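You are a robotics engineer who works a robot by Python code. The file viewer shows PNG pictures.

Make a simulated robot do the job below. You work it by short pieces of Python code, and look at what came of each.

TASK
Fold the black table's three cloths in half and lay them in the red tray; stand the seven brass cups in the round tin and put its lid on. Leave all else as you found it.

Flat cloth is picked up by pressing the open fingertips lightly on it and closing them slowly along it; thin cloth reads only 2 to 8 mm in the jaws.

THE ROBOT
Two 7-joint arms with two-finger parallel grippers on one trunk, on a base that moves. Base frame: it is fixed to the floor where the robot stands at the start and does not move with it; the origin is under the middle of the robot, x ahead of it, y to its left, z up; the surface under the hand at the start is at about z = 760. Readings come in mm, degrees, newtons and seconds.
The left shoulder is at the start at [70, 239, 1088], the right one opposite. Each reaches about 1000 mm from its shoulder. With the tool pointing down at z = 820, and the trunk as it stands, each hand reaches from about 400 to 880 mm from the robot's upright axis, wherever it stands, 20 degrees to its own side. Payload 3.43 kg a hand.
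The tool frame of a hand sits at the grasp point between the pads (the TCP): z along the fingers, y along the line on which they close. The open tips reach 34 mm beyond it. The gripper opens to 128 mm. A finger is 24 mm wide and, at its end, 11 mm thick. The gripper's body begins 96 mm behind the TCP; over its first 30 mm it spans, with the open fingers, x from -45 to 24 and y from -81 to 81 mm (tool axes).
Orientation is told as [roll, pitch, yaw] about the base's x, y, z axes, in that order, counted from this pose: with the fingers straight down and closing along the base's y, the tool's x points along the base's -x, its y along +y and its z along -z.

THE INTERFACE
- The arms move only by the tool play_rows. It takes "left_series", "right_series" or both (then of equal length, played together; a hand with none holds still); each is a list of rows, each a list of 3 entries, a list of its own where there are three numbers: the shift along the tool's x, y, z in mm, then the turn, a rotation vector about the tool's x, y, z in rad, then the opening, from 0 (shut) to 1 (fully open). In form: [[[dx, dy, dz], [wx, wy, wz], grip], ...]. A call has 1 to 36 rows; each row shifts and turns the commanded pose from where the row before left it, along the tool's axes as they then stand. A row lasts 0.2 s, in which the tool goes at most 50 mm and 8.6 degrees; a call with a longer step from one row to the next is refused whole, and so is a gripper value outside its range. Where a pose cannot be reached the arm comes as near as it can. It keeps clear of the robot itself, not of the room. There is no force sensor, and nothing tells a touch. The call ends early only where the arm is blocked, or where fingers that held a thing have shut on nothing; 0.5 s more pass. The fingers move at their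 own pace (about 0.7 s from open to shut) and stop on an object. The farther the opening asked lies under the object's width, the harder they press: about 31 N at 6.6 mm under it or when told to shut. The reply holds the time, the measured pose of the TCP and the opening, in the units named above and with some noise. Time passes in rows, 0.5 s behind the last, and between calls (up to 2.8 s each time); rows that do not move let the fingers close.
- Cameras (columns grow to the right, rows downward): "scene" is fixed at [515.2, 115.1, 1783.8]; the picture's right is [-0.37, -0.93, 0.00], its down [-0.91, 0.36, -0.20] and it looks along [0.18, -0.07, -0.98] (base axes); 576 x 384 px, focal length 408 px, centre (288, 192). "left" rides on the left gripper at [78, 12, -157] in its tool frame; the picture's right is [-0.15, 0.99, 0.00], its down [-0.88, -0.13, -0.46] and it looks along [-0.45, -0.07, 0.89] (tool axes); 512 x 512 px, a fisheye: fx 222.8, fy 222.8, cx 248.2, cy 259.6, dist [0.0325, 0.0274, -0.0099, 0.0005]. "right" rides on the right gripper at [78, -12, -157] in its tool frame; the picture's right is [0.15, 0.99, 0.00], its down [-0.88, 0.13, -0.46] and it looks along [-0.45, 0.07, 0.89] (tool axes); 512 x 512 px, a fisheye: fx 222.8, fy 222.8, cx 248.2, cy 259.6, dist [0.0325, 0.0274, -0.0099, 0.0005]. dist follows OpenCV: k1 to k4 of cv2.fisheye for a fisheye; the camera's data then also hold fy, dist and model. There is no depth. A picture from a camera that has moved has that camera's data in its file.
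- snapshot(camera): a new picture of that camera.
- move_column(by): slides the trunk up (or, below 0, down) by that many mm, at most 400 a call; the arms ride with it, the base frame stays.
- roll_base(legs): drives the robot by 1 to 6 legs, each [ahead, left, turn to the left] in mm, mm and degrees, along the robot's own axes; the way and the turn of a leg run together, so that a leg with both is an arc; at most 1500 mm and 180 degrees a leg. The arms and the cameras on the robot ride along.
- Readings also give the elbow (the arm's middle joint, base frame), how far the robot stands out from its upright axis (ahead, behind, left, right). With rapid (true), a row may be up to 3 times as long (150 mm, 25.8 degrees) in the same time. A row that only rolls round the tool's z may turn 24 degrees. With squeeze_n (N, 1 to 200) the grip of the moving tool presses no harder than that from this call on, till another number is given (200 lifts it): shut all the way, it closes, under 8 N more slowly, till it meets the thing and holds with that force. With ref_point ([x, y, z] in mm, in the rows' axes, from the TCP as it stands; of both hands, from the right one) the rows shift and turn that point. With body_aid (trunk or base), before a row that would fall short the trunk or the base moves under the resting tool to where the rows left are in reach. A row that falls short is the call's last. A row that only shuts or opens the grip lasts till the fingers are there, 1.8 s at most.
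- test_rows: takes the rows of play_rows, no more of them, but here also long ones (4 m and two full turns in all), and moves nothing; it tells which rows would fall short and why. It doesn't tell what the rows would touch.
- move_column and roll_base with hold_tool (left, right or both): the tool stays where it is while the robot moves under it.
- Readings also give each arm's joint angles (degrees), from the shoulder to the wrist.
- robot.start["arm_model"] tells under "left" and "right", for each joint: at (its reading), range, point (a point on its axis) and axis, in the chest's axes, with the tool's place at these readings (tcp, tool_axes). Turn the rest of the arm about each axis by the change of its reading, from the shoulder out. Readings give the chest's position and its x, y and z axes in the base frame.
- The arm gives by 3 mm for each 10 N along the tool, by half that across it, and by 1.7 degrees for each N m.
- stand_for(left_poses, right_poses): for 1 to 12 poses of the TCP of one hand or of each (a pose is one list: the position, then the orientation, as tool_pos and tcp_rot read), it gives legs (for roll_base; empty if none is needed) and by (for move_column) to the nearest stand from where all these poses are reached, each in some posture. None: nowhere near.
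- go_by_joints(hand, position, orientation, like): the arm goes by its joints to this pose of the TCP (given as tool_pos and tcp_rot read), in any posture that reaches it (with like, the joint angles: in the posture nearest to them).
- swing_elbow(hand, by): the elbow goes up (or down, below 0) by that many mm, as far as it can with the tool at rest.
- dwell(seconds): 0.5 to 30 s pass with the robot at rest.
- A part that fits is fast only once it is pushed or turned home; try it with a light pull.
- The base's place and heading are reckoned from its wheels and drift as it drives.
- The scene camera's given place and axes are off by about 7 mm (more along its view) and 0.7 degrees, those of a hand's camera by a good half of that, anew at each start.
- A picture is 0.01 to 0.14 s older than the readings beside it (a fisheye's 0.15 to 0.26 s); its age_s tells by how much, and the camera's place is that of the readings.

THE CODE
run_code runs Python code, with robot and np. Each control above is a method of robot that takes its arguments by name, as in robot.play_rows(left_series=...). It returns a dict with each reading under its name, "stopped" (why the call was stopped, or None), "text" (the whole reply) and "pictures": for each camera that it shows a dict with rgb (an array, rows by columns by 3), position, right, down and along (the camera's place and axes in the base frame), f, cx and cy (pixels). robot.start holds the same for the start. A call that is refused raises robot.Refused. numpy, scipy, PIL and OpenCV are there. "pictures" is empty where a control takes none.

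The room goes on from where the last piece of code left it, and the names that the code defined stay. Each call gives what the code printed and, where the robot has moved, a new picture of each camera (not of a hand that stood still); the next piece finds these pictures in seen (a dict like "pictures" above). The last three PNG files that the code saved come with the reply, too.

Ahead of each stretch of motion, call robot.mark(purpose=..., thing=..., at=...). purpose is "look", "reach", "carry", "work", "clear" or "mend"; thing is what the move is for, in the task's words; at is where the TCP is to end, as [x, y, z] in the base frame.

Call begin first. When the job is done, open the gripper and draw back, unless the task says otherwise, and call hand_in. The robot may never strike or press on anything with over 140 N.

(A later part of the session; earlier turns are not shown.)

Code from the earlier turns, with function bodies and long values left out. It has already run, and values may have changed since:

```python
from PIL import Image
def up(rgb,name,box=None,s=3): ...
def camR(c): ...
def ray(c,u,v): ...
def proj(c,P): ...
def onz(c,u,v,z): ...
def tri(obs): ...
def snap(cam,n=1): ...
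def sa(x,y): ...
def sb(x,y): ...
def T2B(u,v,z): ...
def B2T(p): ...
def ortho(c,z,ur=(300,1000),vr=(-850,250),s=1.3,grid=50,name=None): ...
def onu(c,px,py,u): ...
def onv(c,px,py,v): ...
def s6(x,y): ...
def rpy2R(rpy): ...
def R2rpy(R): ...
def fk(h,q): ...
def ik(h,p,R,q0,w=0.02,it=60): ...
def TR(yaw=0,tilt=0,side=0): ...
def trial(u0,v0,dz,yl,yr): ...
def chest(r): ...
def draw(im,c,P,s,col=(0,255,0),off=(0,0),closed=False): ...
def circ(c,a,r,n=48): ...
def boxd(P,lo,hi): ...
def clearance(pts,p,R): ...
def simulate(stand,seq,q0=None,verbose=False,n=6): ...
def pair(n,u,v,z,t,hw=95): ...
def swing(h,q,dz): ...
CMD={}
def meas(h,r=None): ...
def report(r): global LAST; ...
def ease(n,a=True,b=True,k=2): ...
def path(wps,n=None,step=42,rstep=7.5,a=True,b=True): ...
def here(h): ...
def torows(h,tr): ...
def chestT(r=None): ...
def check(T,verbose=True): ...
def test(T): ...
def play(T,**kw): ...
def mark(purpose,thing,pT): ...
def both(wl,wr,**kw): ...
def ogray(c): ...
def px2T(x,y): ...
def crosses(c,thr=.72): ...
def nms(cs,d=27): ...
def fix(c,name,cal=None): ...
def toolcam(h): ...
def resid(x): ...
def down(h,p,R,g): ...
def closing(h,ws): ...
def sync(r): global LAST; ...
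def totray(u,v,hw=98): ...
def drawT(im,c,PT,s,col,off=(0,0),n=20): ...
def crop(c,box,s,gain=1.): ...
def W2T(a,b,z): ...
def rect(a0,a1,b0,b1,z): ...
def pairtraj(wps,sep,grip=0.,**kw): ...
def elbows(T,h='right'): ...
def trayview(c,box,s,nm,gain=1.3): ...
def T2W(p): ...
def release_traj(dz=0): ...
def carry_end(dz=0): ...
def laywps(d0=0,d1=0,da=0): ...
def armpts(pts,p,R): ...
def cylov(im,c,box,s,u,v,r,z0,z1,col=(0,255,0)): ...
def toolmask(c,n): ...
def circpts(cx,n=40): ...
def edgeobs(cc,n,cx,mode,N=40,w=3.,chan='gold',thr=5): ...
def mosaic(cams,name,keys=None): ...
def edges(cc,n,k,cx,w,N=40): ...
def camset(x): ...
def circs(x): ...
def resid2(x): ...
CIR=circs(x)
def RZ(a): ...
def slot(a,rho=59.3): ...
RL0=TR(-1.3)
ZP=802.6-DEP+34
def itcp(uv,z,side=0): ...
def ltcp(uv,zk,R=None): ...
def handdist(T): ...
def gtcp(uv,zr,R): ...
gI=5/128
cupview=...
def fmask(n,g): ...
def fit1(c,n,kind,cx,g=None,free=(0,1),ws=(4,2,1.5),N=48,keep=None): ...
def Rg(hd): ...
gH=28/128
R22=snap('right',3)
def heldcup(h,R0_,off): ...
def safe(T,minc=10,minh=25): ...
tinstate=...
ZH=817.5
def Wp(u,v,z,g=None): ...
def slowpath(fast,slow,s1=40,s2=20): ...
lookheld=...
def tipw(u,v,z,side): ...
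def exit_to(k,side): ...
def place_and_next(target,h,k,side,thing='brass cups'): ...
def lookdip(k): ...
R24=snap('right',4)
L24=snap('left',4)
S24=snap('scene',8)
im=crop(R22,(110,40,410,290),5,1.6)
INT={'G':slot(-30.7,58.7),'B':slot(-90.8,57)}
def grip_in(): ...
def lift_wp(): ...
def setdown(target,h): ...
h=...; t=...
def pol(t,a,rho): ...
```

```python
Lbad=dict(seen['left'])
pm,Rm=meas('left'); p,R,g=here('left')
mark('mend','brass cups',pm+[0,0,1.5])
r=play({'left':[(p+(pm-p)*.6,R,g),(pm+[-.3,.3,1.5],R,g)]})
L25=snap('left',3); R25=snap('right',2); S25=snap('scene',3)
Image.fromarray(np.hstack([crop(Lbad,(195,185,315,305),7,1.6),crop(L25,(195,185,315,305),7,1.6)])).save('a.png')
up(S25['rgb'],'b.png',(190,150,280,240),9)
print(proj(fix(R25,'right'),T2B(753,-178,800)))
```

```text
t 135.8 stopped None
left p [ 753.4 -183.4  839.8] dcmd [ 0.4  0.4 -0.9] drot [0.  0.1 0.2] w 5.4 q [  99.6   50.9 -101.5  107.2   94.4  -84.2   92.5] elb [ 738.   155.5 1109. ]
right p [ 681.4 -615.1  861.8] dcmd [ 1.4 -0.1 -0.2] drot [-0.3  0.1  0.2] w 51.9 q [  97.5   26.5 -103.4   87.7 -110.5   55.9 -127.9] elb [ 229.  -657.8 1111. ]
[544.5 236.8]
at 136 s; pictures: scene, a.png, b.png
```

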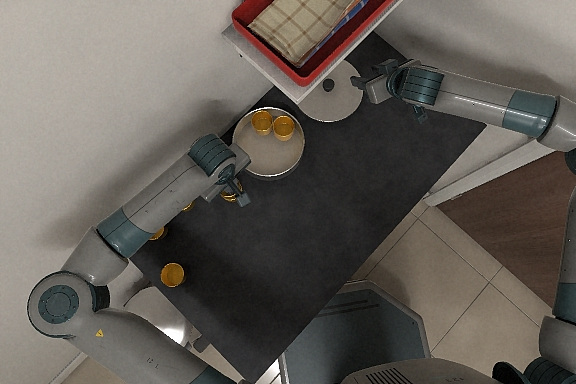

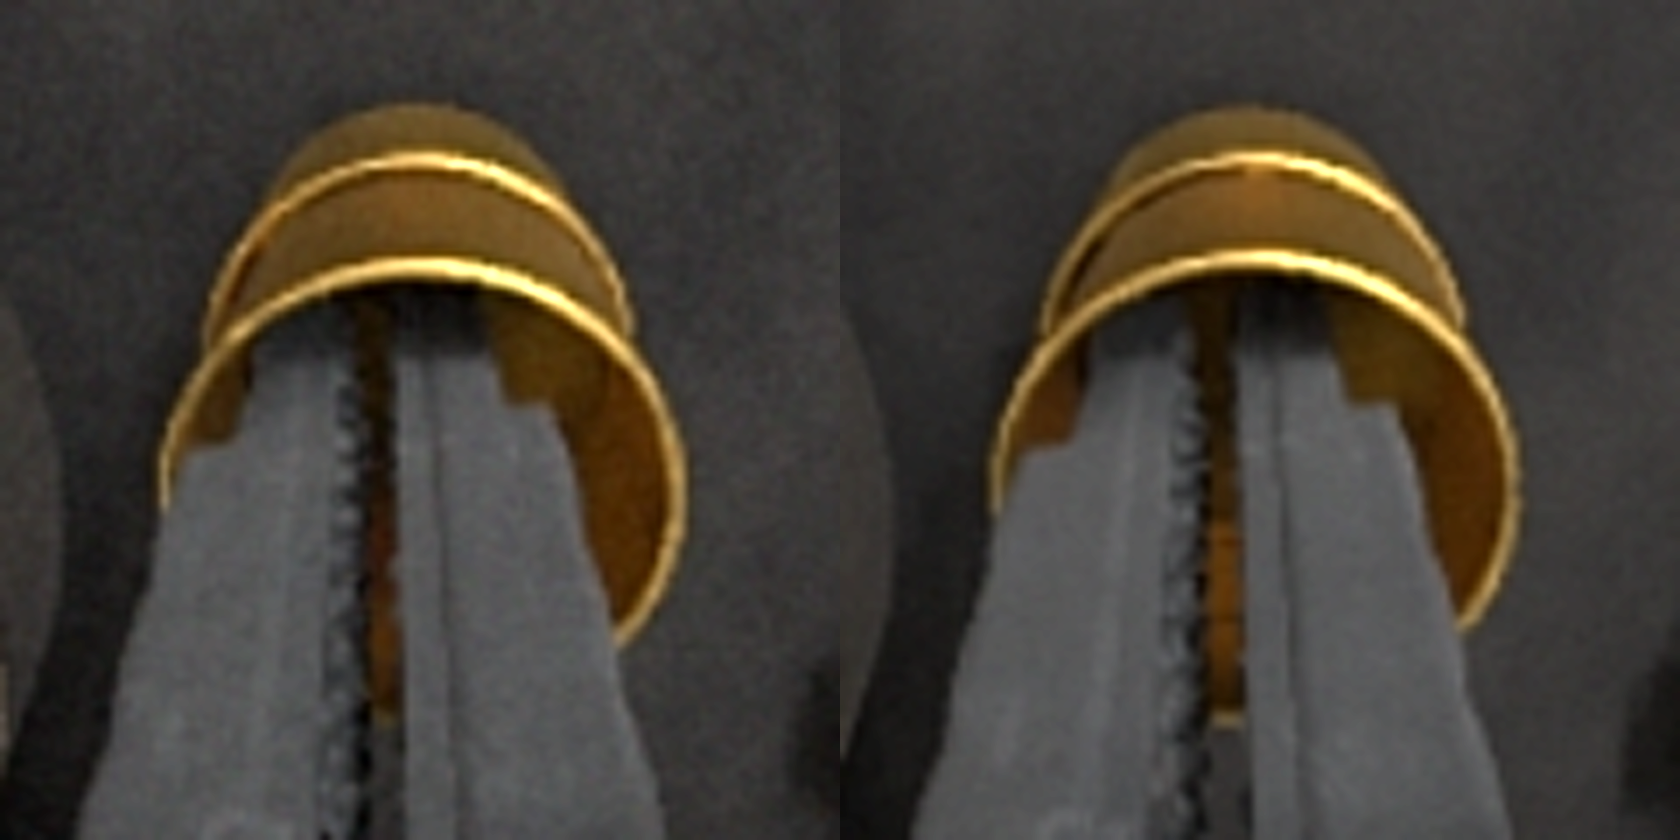

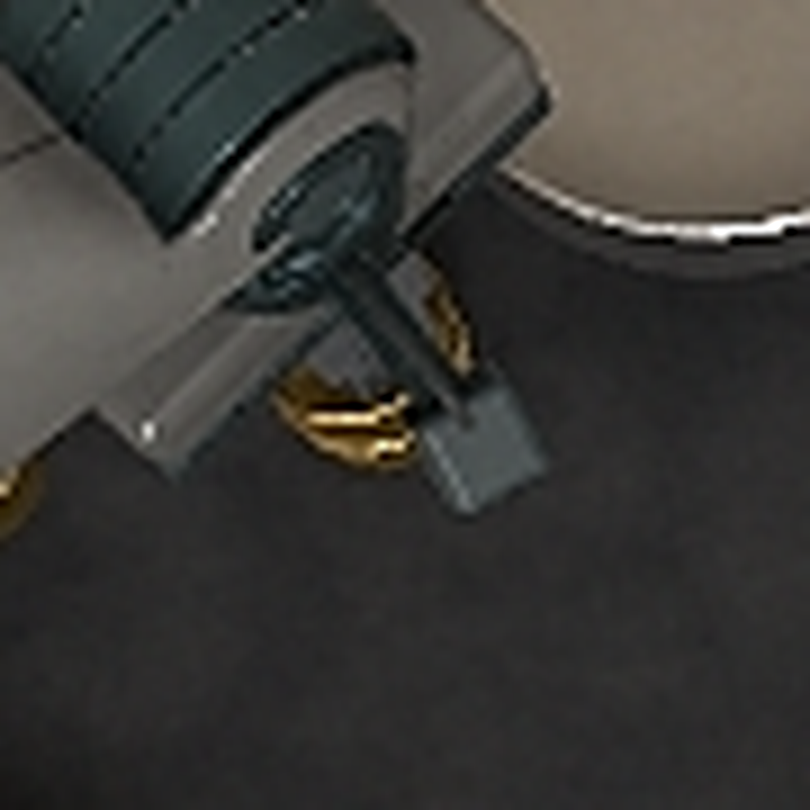

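```python
pm=meas('left')[0]; print(pm)
for z0 in (835,842,846):
    print(fit1(L25,'left','A',[753,-179,z0,28.],5,free=(0,1,2),ws=(4,3,2,1.5)))
f=fit1(L25,'left','A',[753,-179,844,28.],5,free=(0,1,2),ws=(4,3,2,1.5))[0]
e=fit1(L25,'left','A',[752.6,-179,802.6,28.],5,keep=lambda a:np.cos(a)<-.2,ws=(2,1.5)); print(e)
cupview(L25,'left',[f,e[0]],(195,185,315,305),9,'a.png')
```

```text
[ 753.4 -183.4  839.8]
(array([ 751.5, -179.6,  847.2,   28. ]), 22, 0.07)
(array([ 751.5, -179.6,  847.2,   28. ]), 22, 0.07)
(array([ 751.5, -179.6,  847.2,   28. ]), 22, 0.07)
(array([ 752. , -179.1,  802.6,   28. ]), 21, 0.11)
at 136 s; pictures: a.png
```

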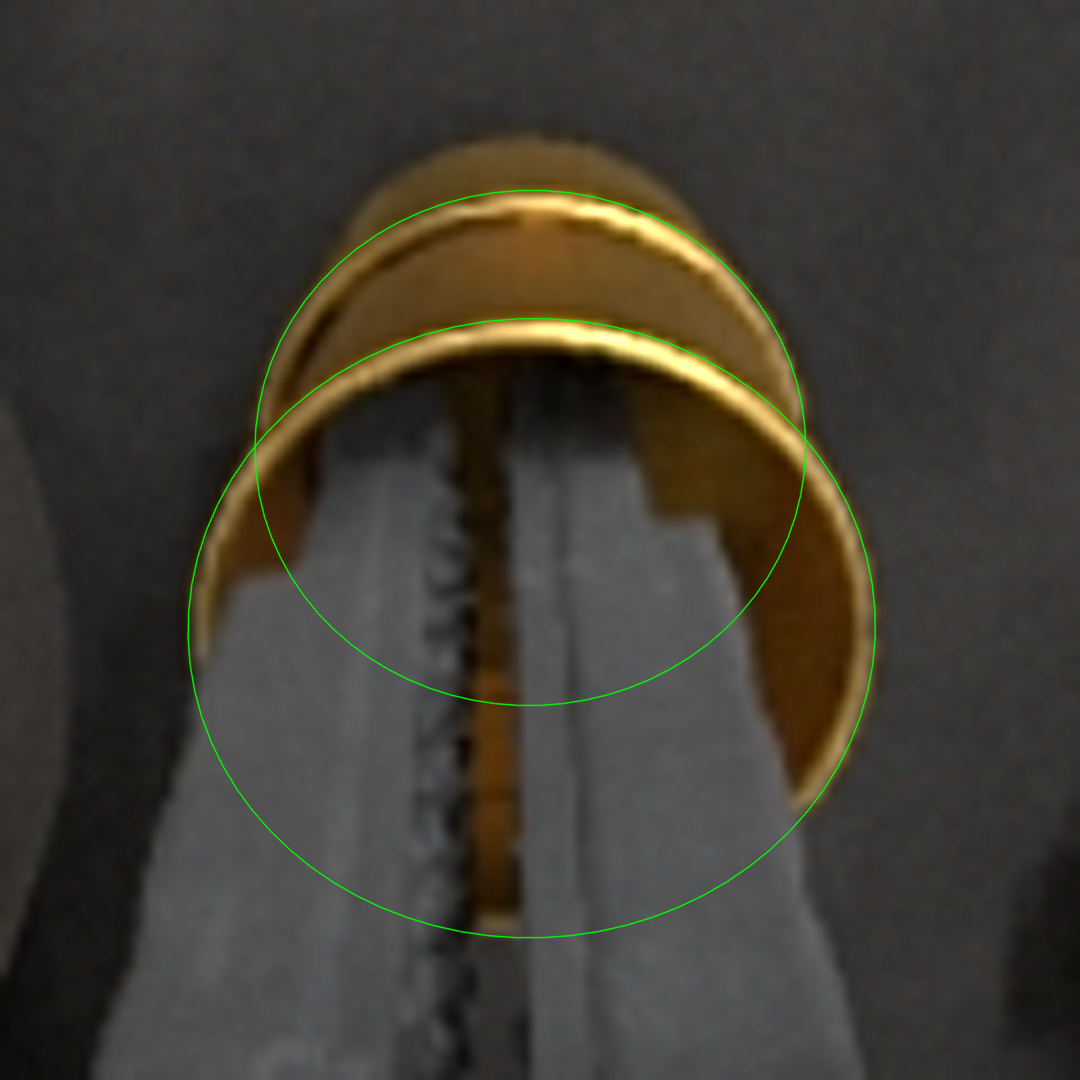

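```python
p,R,g=here('left'); q=np.array([751.0,-179.8,853.6])
mark('mend','brass cups',q)
r=play({'left':[(np.r_[p[:2]*.3+q[:2]*.7,p[2]+3],R,g),(np.r_[q[:2],p[2]+9],R,g),(q,R,g)]})
L26=snap('left',3)
f=fit1(L26,'left','A',[751.5,-179.6,847,28.],5,free=(0,1,2),ws=(4,3,2,1.5)); print(f)
cupview(L26,'left',[f[0],e[0]],(195,185,315,305),9,'a.png')
```

```text
t 136.9 stopped None
left p [ 751.4 -180.5  852.5] dcmd [ 0.4 -0.7 -1.1] drot [-0.2  0.   0.1] w 5.4 q [ 100.5   51.5 -100.8  107.9   95.2  -85.3   92.7] elb [ 737.   160.4 1115. ]
right p [ 681.  -615.6  861.5] dcmd [ 1.  -0.6 -0.5] drot [-0.3  0.2  0.2] w 51.9 q [  97.5   26.5 -103.5   87.7 -110.6   55.9 -127.9] elb [ 229.  -657.8 1111. ]
(array([ 752.4, -179.7,  847.9,   28. ]), 24, 0.12)
at 137 s; pictures: scene, left, a.png
```

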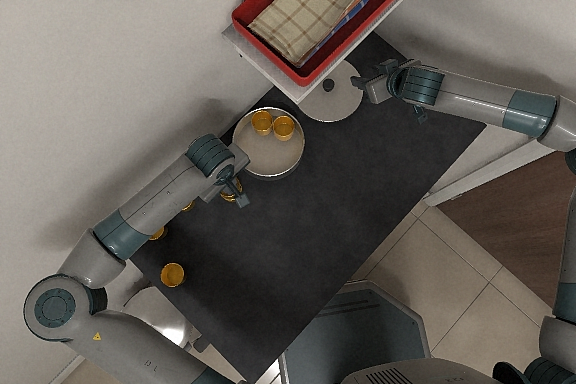

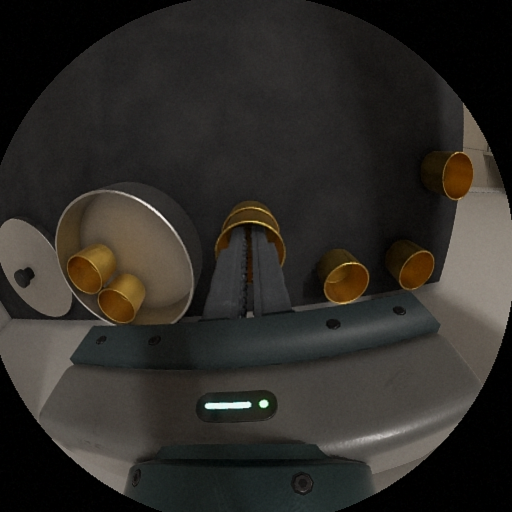

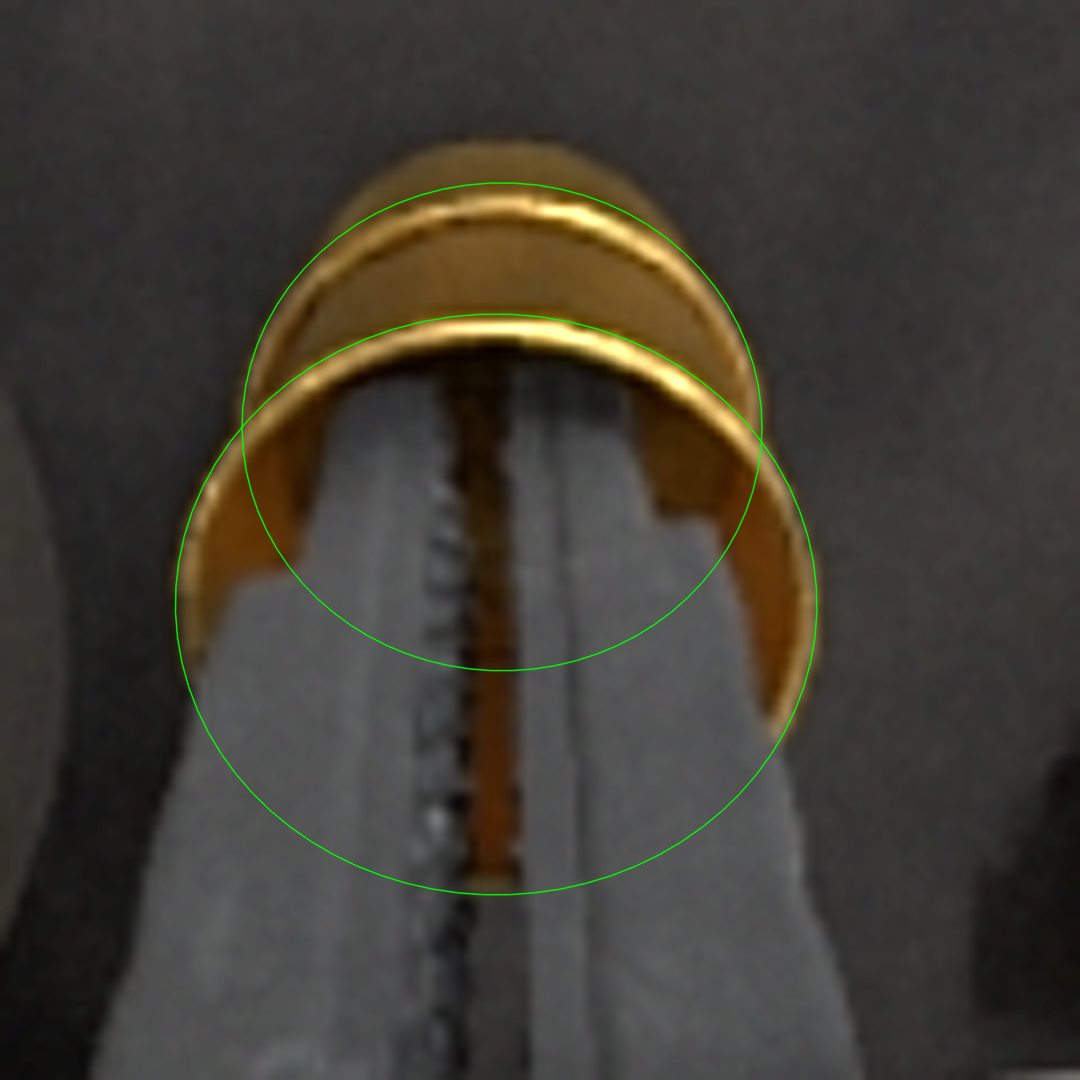

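```python
gH=23/128
mark('mend','brass cups',CMD['left'][0])
r=play({'left':closing('left',[16,23])},squeeze_n=9)
p,R,g=here('left')
r=play({'left':path([here('left'),(p+[0,-2,15],R,g)],n=3)})
L27=snap('left',3); pm=meas('left')[0]
f=fit1(L27,'left','A',np.r_[pm+[1.3,0,-5.5],28.1],21,free=(0,1,2),ws=(4,3,2,1.5)); print(f[0][:3]-pm,f[1:])
cupview(L27,'left',[f[0],e[0]],(195,185,315,305),9,'a.png')
```

```text
t 139.5 stopped None
left p [ 751.5 -179.8  852.7] dcmd [ 0.5 -0.  -0.9] drot [-0.2  0.1  0.1] w 18.9 q [ 100.5   51.5 -100.8  107.9   95.3  -85.3   92.6] elb [ 737.   160.4 1115. ]
right p [ 681.  -615.5  861.3] dcmd [ 1.  -0.5 -0.7] drot [-0.3  0.2  0.2] w 51.9 q [  97.4   26.5 -103.5   87.7 -110.6   55.9 -127.9] elb [ 229.  -657.8 1111. ]
t 140.9 stopped None
left p [ 751.1 -181.9  867.5] dcmd [ 0.1 -0.1 -1.1] drot [-0.2  0.1  0.1] w 19.2 q [ 101.6   51.2 -100.   107.5   96.5  -86.7   92.5] elb [ 736.6  159.5 1121. ]
right p [ 681.1 -615.5  861.2] dcmd [ 1.1 -0.5 -0.8] drot [-0.3  0.2  0.2] w 51.9 q [  97.4   26.5 -103.5   87.7 -110.6   55.9 -127.9] elb [ 229.  -657.8 1111. ]
[ 2.1 -0.6 -7.9] (14, 0.07)
at 141 s; pictures: scene, left, a.png
```

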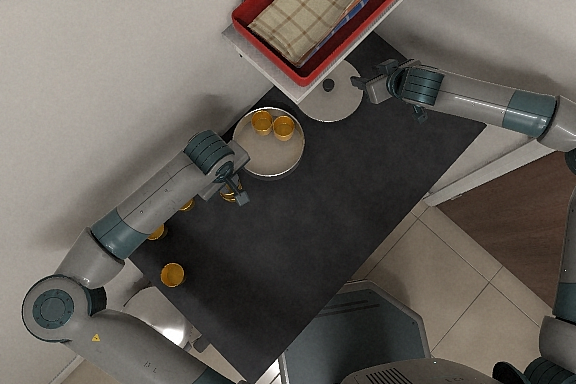

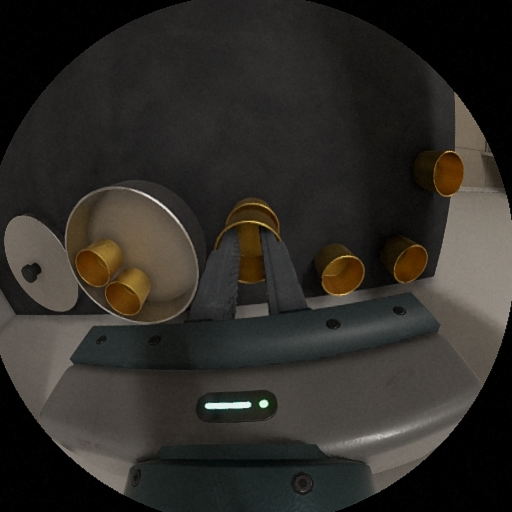

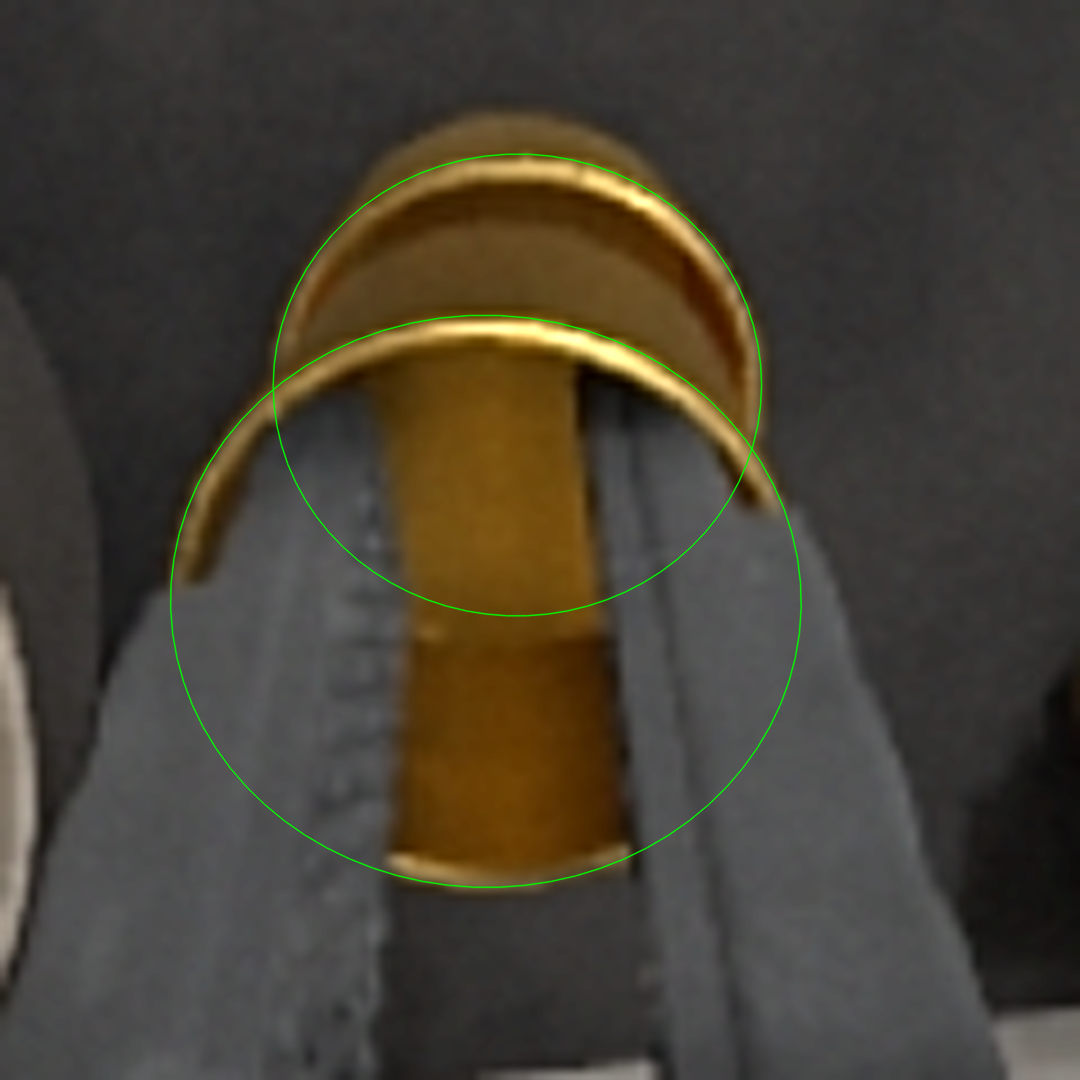

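```python
INT.pop('F',None); CO=np.array([1.3,-.3]); TIN=np.array([765.9,-333.9]); tg=slot(-150.5,57.7)
T={'left':slowpath([here('left'),Wp(752,-225,871)],[Wp(752,-266,870.5),Wp(752,-288,858),Wp(744,-308,837),Wp(728,-335,821.5),Wp(tg[0],tg[1],ZH+2)])}
if safe(T):
    mark('mend','brass cups',T['left'][-1][0]); r=play(T); t,h=lookheld(INT)
```

```text
check left 11 rows; clear (20.0, 'fore/shelf', 5) jm (28, 6, 0) err 0.0 q [  95.2   26.5 -100.3   87.    95.1  -82.4   96.6] elb [ 728.2  -26.6 1097.4]
 hands (83, 'body', 'body', 10)
t 143.5 stopped None
left p [ 714.8 -362.8  819.1] dcmd [ 0.4 -0.8 -0.4] drot [-0.1  0.1  0.1] w 19.2 q [  96.    26.9 -100.7   88.    95.5  -82.    97.3] elb [ 728.2  -23.7 1101. ]
right p [ 680.6 -615.7  861.4] dcmd [ 0.6 -0.7 -0.6] drot [-0.3  0.1  0.1] w 51.9 q [  97.6   26.6 -103.4   87.9 -110.5   56.  -127.9] elb [ 229.  -657.8 1111. ]
tin [ 765.7 -335. ] 46 0.21 held [ 716.2 -363.2  812.9] 8 0.1 off [ 1.4 -0.5] rho 57.0 ang -150.3
at 144 s; pictures: scene, left, a.png
```

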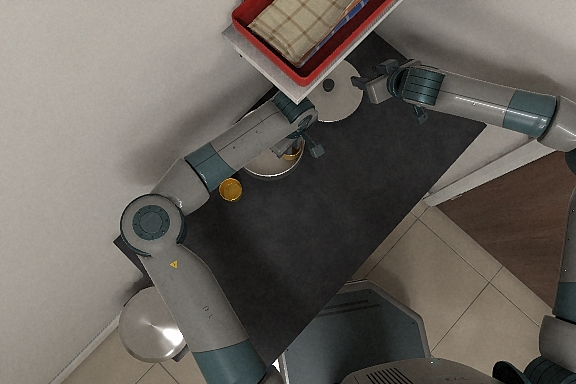

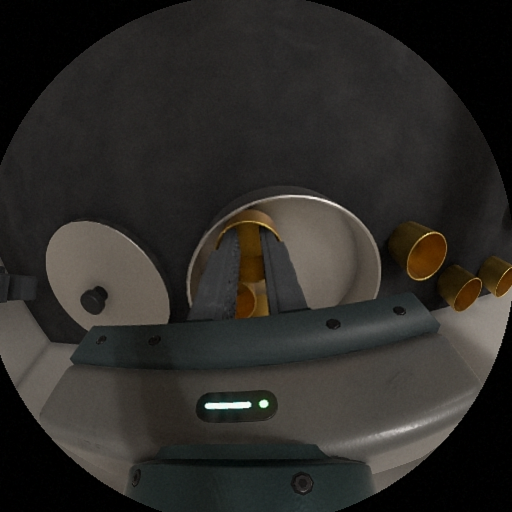

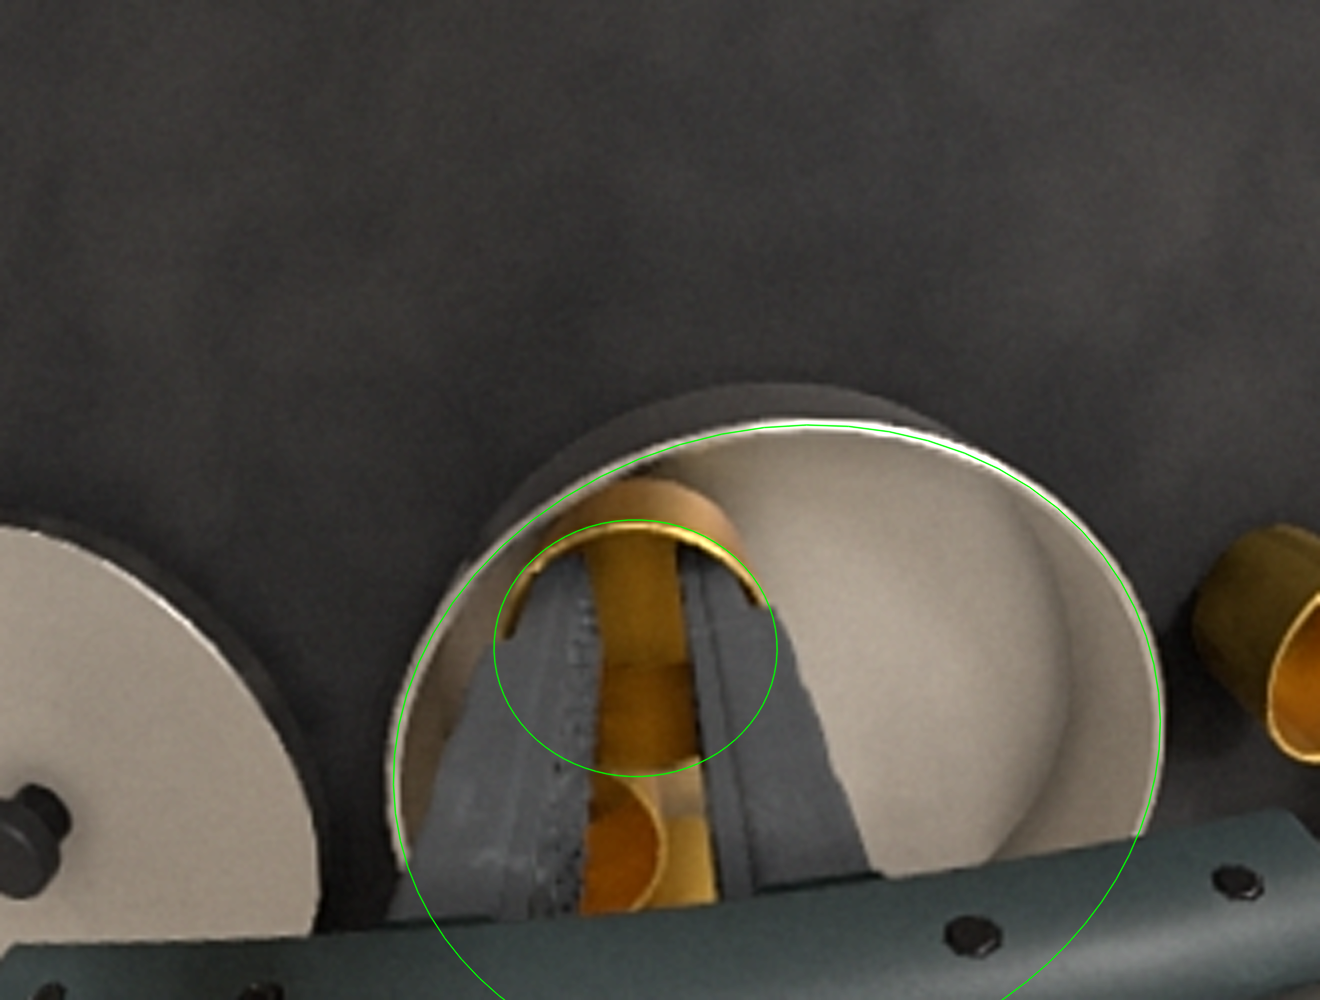

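```python
def setdown(target,h,zm=812.6):
    p,R,g=here('left'); d=np.array(target)-h[:2]; q=np.r_[p[:2]+d,p[2]]; e=np.r_[q[:2],zm+(p[2]-meas('left')[0][2])]
    return [(q,R,g),(q*.4+e*.6,R,g),(e,R,g),(e,R,g),(e,R,gI)]
def place(target,h,zm=812.6,purpose='carry',name='a.png'):
    T={'left':setdown(target,h,zm)}; mark(purpose,'brass cups',T['left'][-1][0]); r=play(T)
    c=snap('left',3); pm=meas('left')[0]; z=fit1(c,'left','A',np.r_[pm[:2]+[1,0],806,28.1],5,ws=(8,4,2,1.5)); t=fit1(c,'left','tin',CIR['tin'],5)[0]
    d=z[0][:2]-t[:2]; off=z[0][:2]-pm[:2]
    print('after release: off',off,z[1:],'tin',t[:2],'rho',np.linalg.norm(d).round(1),'ang',np.degrees(np.arctan2(d[1],d[0])).round(1))
    cupview(c,'left',[z[0],t],(150,150,350,330),6,name); return off
off=place(pol(t,-149.3,58.8),h,813.3,'mend')
```

```text
t 145.8 stopped None
left p [ 713.8 -363.9  812.9] dcmd [ 0.5 -0.  -0.8] drot [-0.1  0.2  0.1] w 4.2 q [  95.4   26.7 -100.8   87.9   95.1  -81.6   97.4] elb [ 728.3  -25.9 1097. ]
right p [ 680.5 -615.8  861.3] dcmd [ 0.5 -0.8 -0.7] drot [-0.3  0.1  0.1] w 51.9 q [  97.6   26.6 -103.4   87.8 -110.5   56.  -127.9] elb [ 229.  -657.8 1111. ]
after release: off [-0.1  0.3] (26, 0.17) tin [ 766.  -333.5] rho 60.3 ang -150.2
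at 146 s; pictures: scene, left, a.png
```

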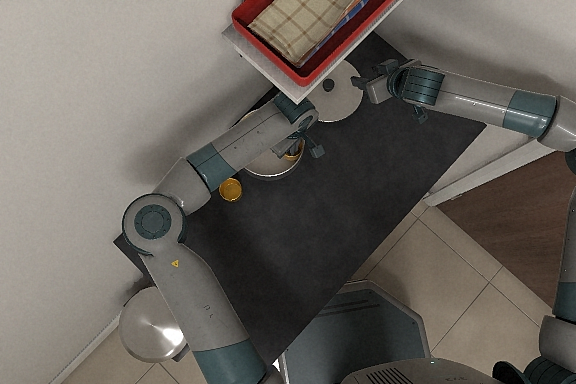

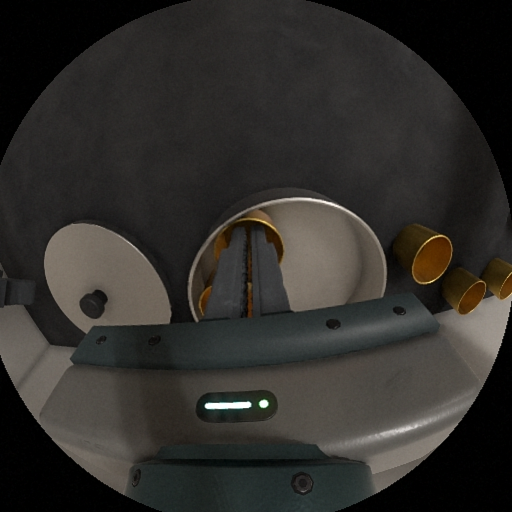

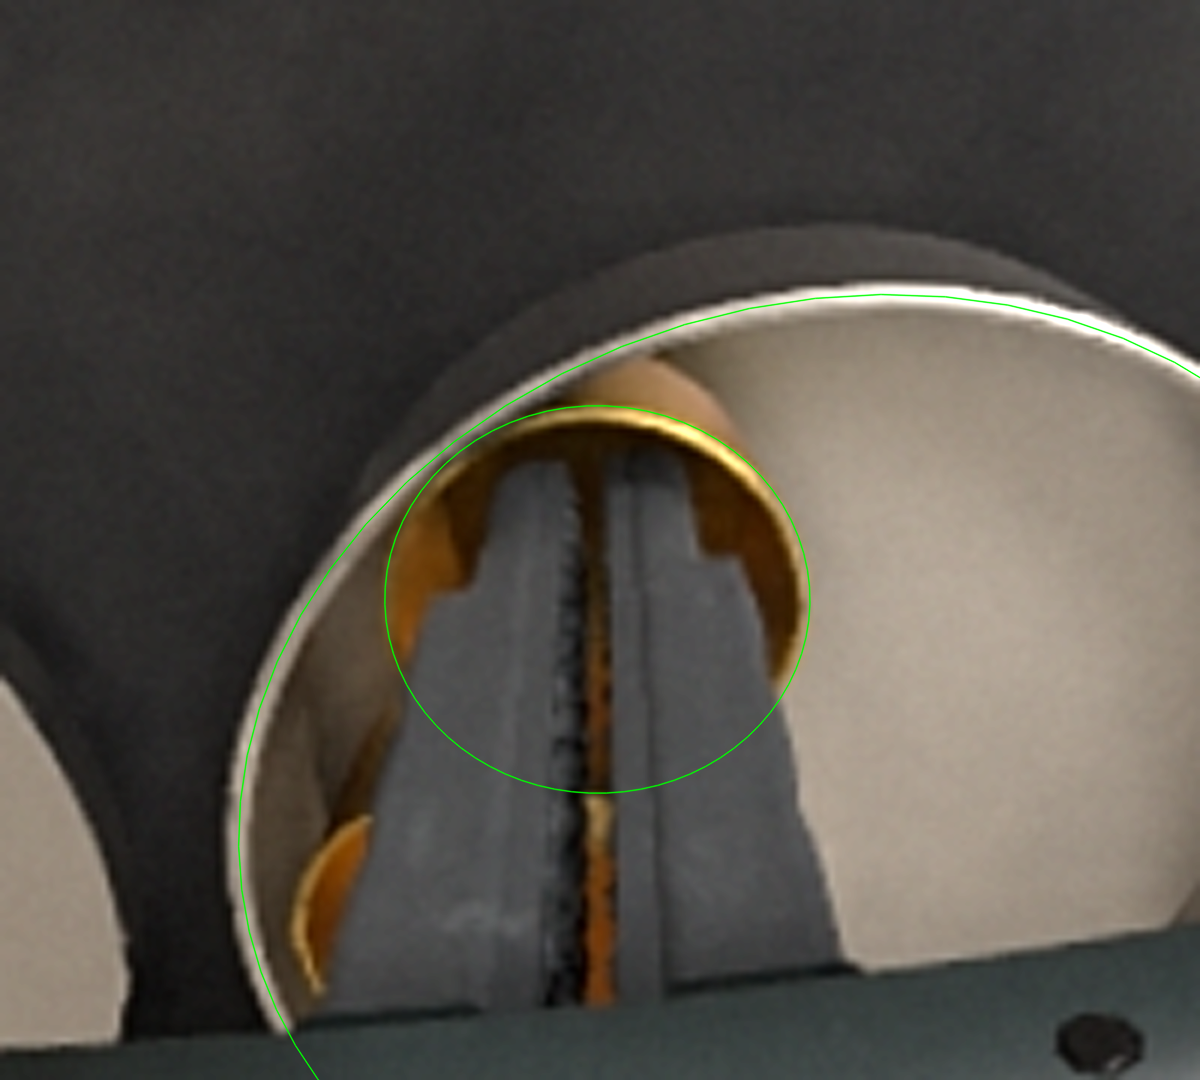

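```python
CIR['E'][:2]=[752.4,-179.0]
def exit_hover(k,side):
    p,R,g=here('left'); u,v=p[:2]; c=CIR[k][:2]+[-.3,-.3]; z0=p[2]-34
    W=[(p,R,gI),tipw(u,v+.5,z0+18,side*.5),tipw(u+(760-u)*.05,v+side*.3,816,side)]
    if v<-310: W.append(tipw(u+(c[0]-u)*.2,v+65,832,side*.85))
    m=np.array([u,v])*.3+c*.7
    W+=[tipw(m[0],m[1],840,side*.2),tipw(c[0],c[1],830,0)]
    return path(W,step=36,rstep=6)
def go_next(k,side):
    T={'left':exit_hover(k,side)}
    if not safe(T): return None
    mark('reach','brass cups',np.r_[CIR[k][:2],ZP]); r=play(T)
    c=snap('left',2); z=fit1(c,'left',k,CIR[k],5); print('hover',k,z); cupview(c,'left',[z[0]],(40,170,340,340),4,'a.png'); return z[0]
z=go_next('E',15)
INT['F']=slot(-150,59.5); S=snap('scene',4); tinstate(S,INT)
```

```text
check left 10 rows; clear (16.0, 'fore/shelf', 1) jm (29, 6, 7) err 0.0 q [ 101.5   51.3 -100.6  106.9   96.4  -86.3   91.7] elb [ 737.   158.2 1118. ]
 hands (86, 'body', 'body', 0)
t 148.3 stopped None
left p [ 752.3 -178.7  863. ] dcmd [ 0.2  0.6 -1. ] drot [-0.3  0.   0.1] w 4.2 q [ 101.8   51.7 -100.7  107.9   96.2  -86.1   92.3] elb [ 735.7  162.1 1119. ]
right p [ 680.8 -615.3  861.5] dcmd [ 0.8 -0.3 -0.5] drot [-0.3  0.2  0.2] w 51.9 q [  97.6   26.5 -103.4   87.7 -110.5   56.  -128. ] elb [ 229.  -657.8 1111. ]
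hover E (array([ 752.7, -176.5,  802.6,   28.1]), 29, 0.2)
G [ 816.3 -362.5] rho 58.5 ang -31.0
B [ 766.4 -389.2] rho 56.8 ang -89.8
F [ 714.  -362.5] rho 60.2 ang -150.0
tin [ 766.2 -332.4]
at 148 s; pictures: scene, left, a.png, c.png
```

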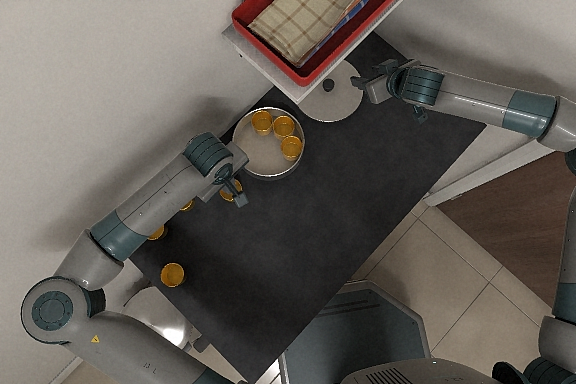

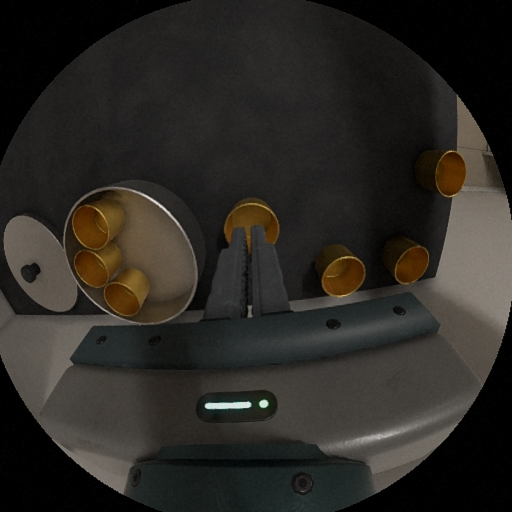

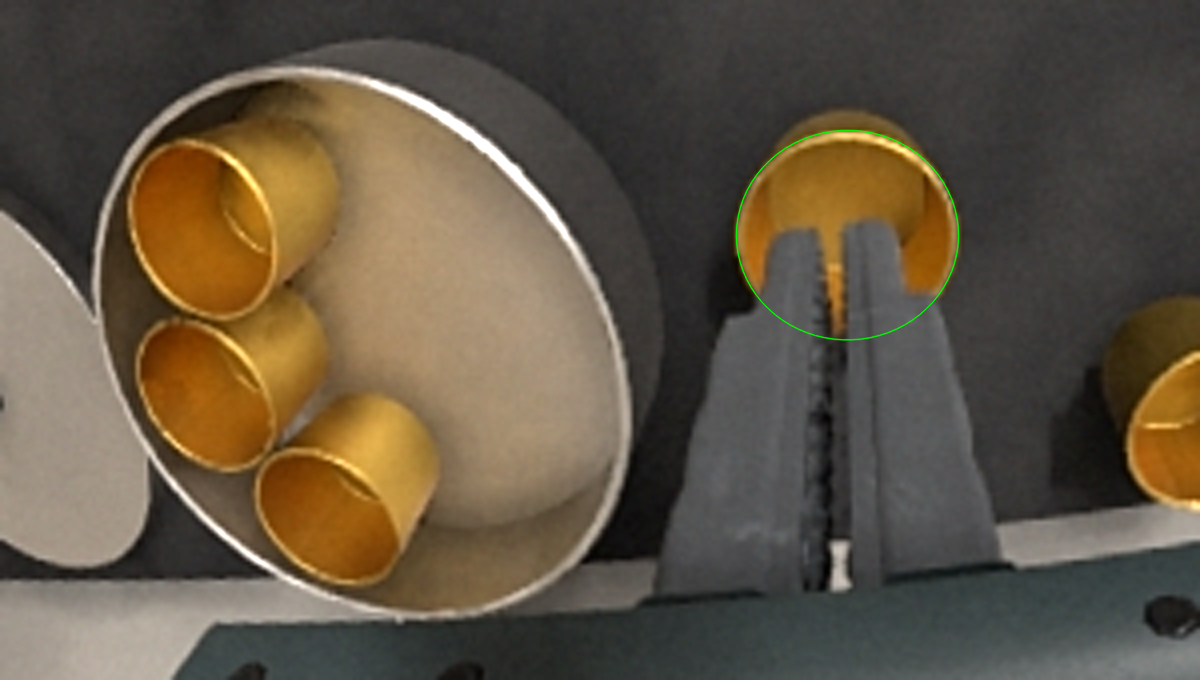

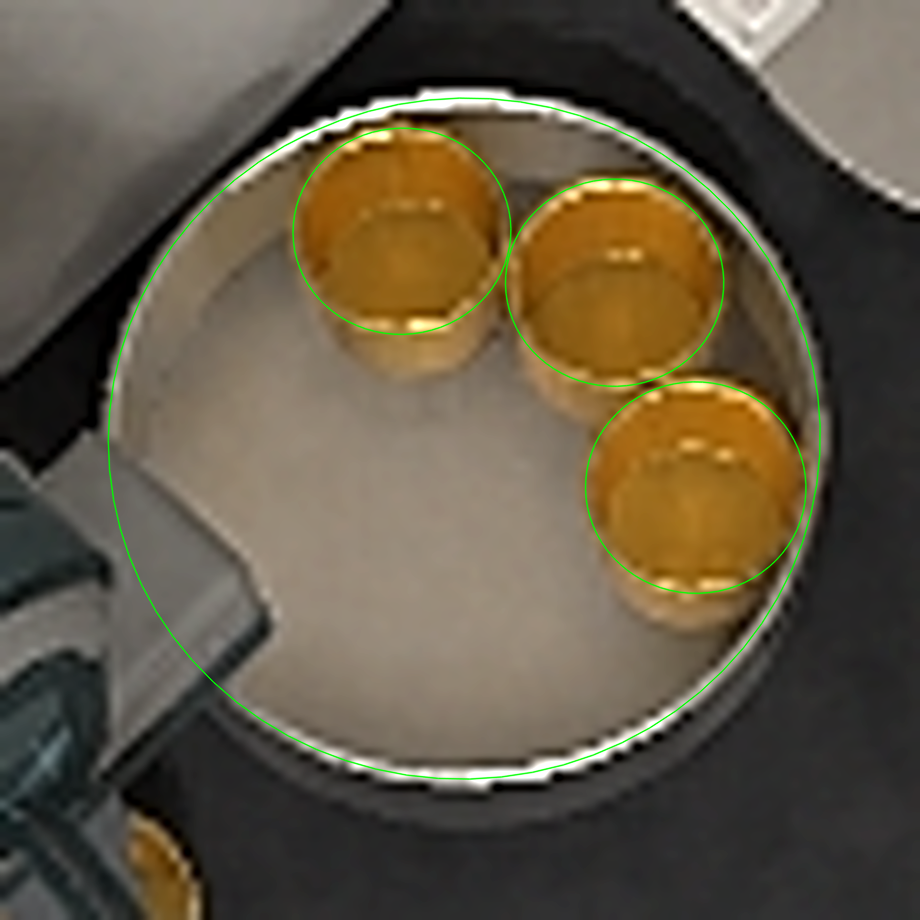

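```python
def dip_grip(z):
    p,R,g=here('left'); d=z[:2]-meas('left')[0][:2]+[-.3,-.3]; q=np.r_[p[:2]+d,ZP+.3]
    tr=path([here('left'),(np.r_[q[:2],ZP+30],R,g),(q,R,g)],step=24)
    tr+=[(q,R,16/128),(q,R,gH)]
    mark('reach','brass cups',q); r=play({'left':tr},squeeze_n=9)
    ok=17.5<r['left_grip_width']<21.5 and abs(meas('left')[0][2]-q[2])<2.5
    print('grip ok',ok); return ok
CO=np.array([.8,0])
if dip_grip(z):
    p=CMD['left'][0]; tg=TIN+[-.5,3.5]
    T={'left':slowpath([here('left'),(p+[0,-2,30],RL0,gH),Wp(757,-212,866)],[Wp(763,-264,868),Wp(765,-285,856),Wp(765.3,-304,836),Wp(765.4,-320,821),Wp(tg[0],tg[1],ZH))
    ] if False else [Wp(763,-264,868),Wp(765,-285,856),Wp(765.3,-304,836),Wp(765.4,-320,821),Wp(tg[0],tg[1],ZH)])}
```

```text
Traceback (most recent call last):
  File "code65", line 12
    T={'left':slowpath([here('left'),(p+[0,-2,30],RL0,gH),Wp(757,-212,866)],[Wp(763,-264,868),Wp(765,-285,856),Wp(765.3,-304,836),Wp(765.4,-320,821),Wp(tg[0],tg[1],ZH))
                                                                                                                                                                       ^
SyntaxError: closing parenthesis ')' does not match opening parenthesis '['
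at 148 s; pictures: none, as the robot has not moved
```

```python
def dip_grip(z):
    p,R,g=here('left'); d=z[:2]-meas('left')[0][:2]+[-.3,-.3]; q=np.r_[p[:2]+d,ZP+.3]
    tr=path([here('left'),(np.r_[q[:2],ZP+30],R,g),(q,R,g)],step=24)
    tr+=[(q,R,g),(q,R,16/128),(q,R,gH)]
    mark('reach','brass cups',q); r=play({'left':tr},squeeze_n=9)
    ok=17.5<r['left_grip_width']<21.5 and abs(meas('left')[0][2]-q[2])<2.5
    print('grip ok',ok); return ok
CO=np.array([.8,0])
if dip_grip(z):
    p=CMD['left'][0]; tg=TIN+[-.5,3.5]
    T={'left':slowpath([here('left'),(p+[0,-2,30],RL0,gH),Wp(757,-206,866)],[Wp(763,-264,868),Wp(765,-285,856),Wp(765.3,-304,836),Wp(765.4,-320,821),Wp(tg[0],tg[1],ZH)])}
    if safe(T):
        mark('carry','brass cups',T['left'][-1][0]); r=play(T); t,h=lookheld(INT)
```

```text
t 150.4 stopped None
left p [ 752.5 -177.1  808.9] dcmd [ 0.3  0.4 -1. ] drot [-0.1  0.1  0.1] w 19.5 q [  96.6   51.8 -102.   107.9   91.7  -82.1   92.7] elb [ 738.4  160.8 1092. ]
right p [ 680.8 -615.3  861.5] dcmd [ 0.8 -0.3 -0.5] drot [-0.3  0.1  0.2] w 51.9 q [  97.6   26.5 -103.4   87.7 -110.5   56.  -128. ] elb [ 229.  -657.8 1111. ]
grip ok True
 check left 11 rows; clear (23.0, 'fore/shelf', 7) jm (28, 6, 2) err 0.0 q [  95.    30.8 -100.3   84.    95.1  -82.8   89.4] elb [ 736.1    4.3 1092.9]
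 hands (132, 'body', 'body', 10)
t 153.1 stopped None
left p [ 765.2 -329.8  816.8] dcmd [ 0.6  0.6 -0.7] drot [-0.1  0.1  0.1] w 19.8 q [  96.    31.3 -101.2   85.2   95.7  -82.1   90. ] elb [ 735.7    8.3 1098. ]
right p [ 680.6 -615.7  861.4] dcmd [ 0.6 -0.7 -0.6] drot [-0.3  0.1  0.1] w 51.9 q [  97.7   26.6 -103.4   87.9 -110.4   56.1 -127.9] elb [ 229.  -657.8 1110. ]
tin [ 766.  -335.9] 67 0.19 held [ 764.7 -329.5  810.6] 12 0.07 off [-0.5  0.3] rho 6.6 ang 101.3
  G [ 814.3 -365.8] 6 0.12 rho 56.8 ang -31.7 dist to held 61.4
  B [ 765.8 -392.6] 35 0.15 rho 56.7 ang -90.3 dist to held 63.2
  F [ 714.3 -365.4] 45 0.35 rho 59.5 ang -150.3 dist to held 61.9
at 153 s; pictures: scene, left, a.png
```

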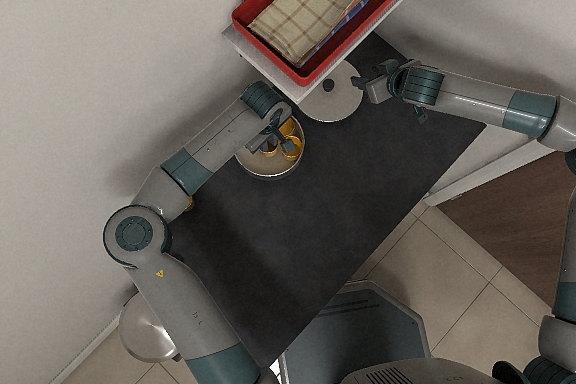

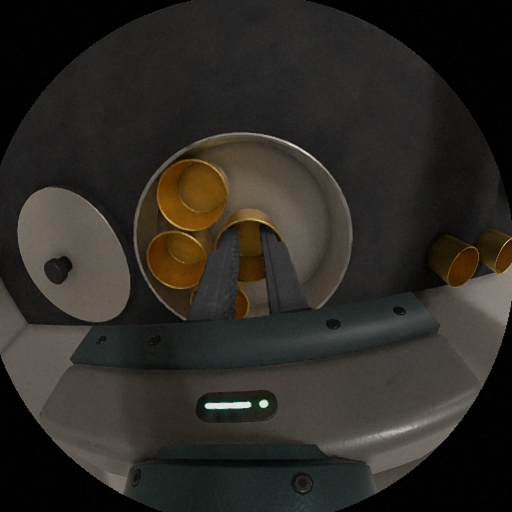

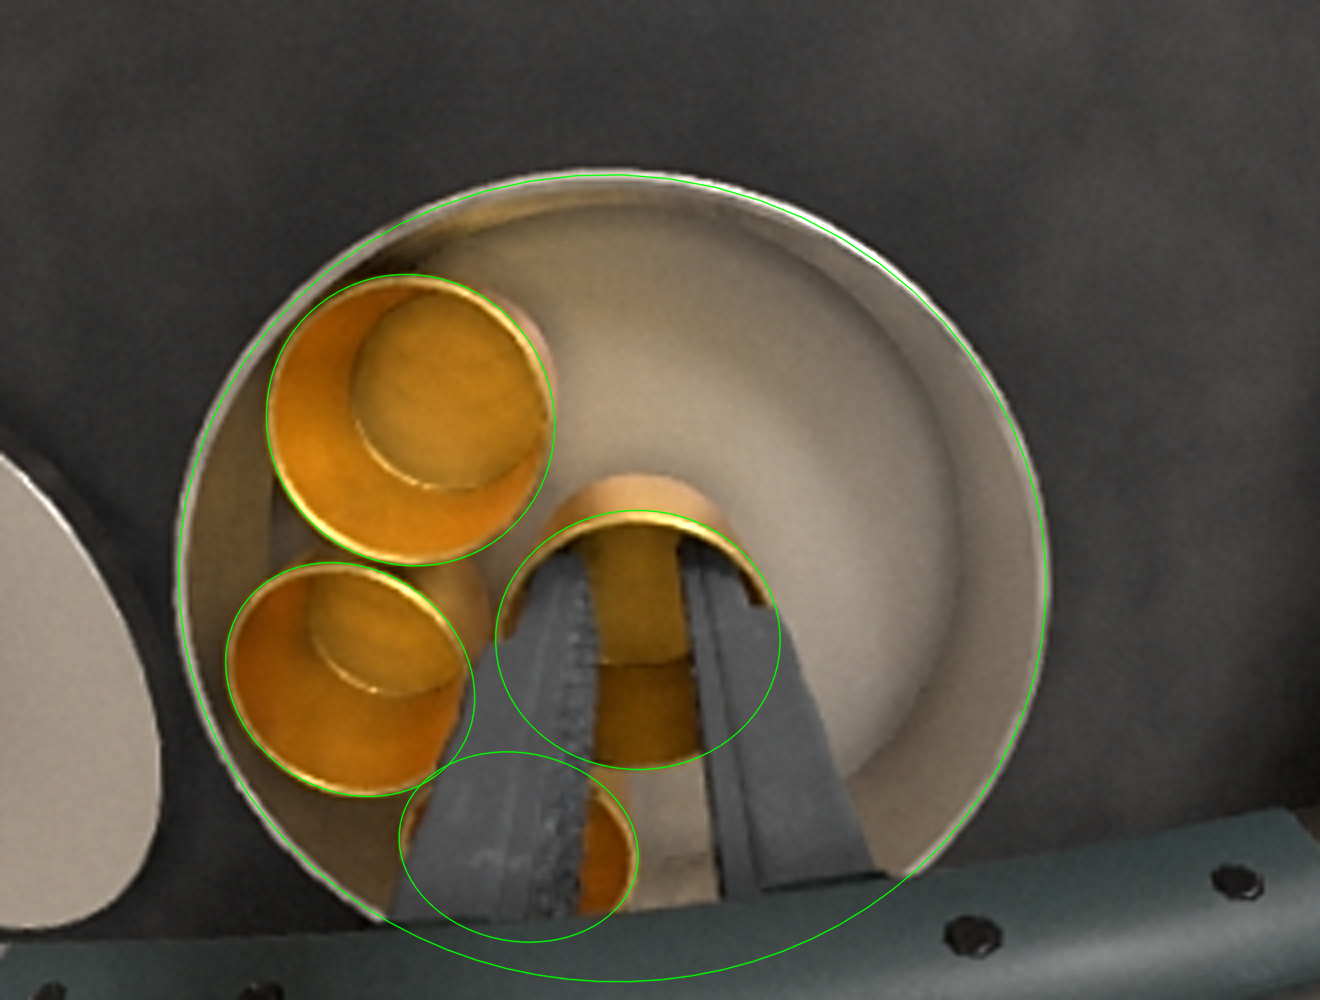

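```python
off=place(t[:2]+[-.3,-1.5],h,812.4,name='b.png')
if np.linalg.norm(off)<2.5:
    INT['E']=TIN+[0,0]; z=go_next('D',12); S=snap('scene',4); tinstate(S,INT)
```

```text
t 154.9 stopped None
left p [ 766.2 -337.5  812.2] dcmd [ 0.6  0.9 -0.9] drot [0.  0.2 0.1] w 5.1 q [  95.4   30.2 -101.1   83.5   95.6  -82.1   89.5] elb [ 734.9   -0.3 1094. ]
right p [ 680.6 -615.7  861.3] dcmd [ 0.6 -0.7 -0.7] drot [-0.3  0.1  0.1] w 51.9 q [  97.7   26.6 -103.4   87.8 -110.4   56.1 -127.9] elb [ 229.  -657.8 1110. ]
after release: off [0.4 0.1] (18, 0.11) tin [ 765.6 -333.7] rho 3.8 ang -74.5
 check left 12 rows; clear (10.0, 'conn/back', 11) jm (26, 6, 11) err 0.0 q [ 102.2   62.8 -101.1  101.7   95.4  -88.6   75.2] elb [ 716.1  241.4 1105.4]
 hands (129, 'body', 'body', 0)
t 158.6 stopped None
left p [826.4 -78.3 863.1] dcmd [ 0.3  0.2 -0.9] drot [-0.1  0.   0.1] w 5.1 q [ 102.1   63.2 -100.9  102.6   95.1  -88.5   75.8] elb [ 715.2  244.9 1107. ]
right p [ 681.  -615.1  861.4] dcmd [ 1.  -0.1 -0.6] drot [-0.3  0.2  0.1] w 51.9 q [  97.5   26.5 -103.4   87.7 -110.5   55.9 -128. ] elb [ 229.  -657.8 1111. ]
hover D (array([826.6, -80.1, 802.6,  28.1]), 30, 0.13)
G [ 817.3 -362.6] rho 59.3 ang -30.5
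B [ 765.5 -393.5] rho 61.0 ang -90.7
F [ 714.1 -362.4] rho 60.1 ang -150.2
E [ 766.5 -335.7] rho 3.2 ang -85.0
tin [ 766.2 -332.6]
at 159 s; pictures: scene, left, b.png, a.png, c.png
```

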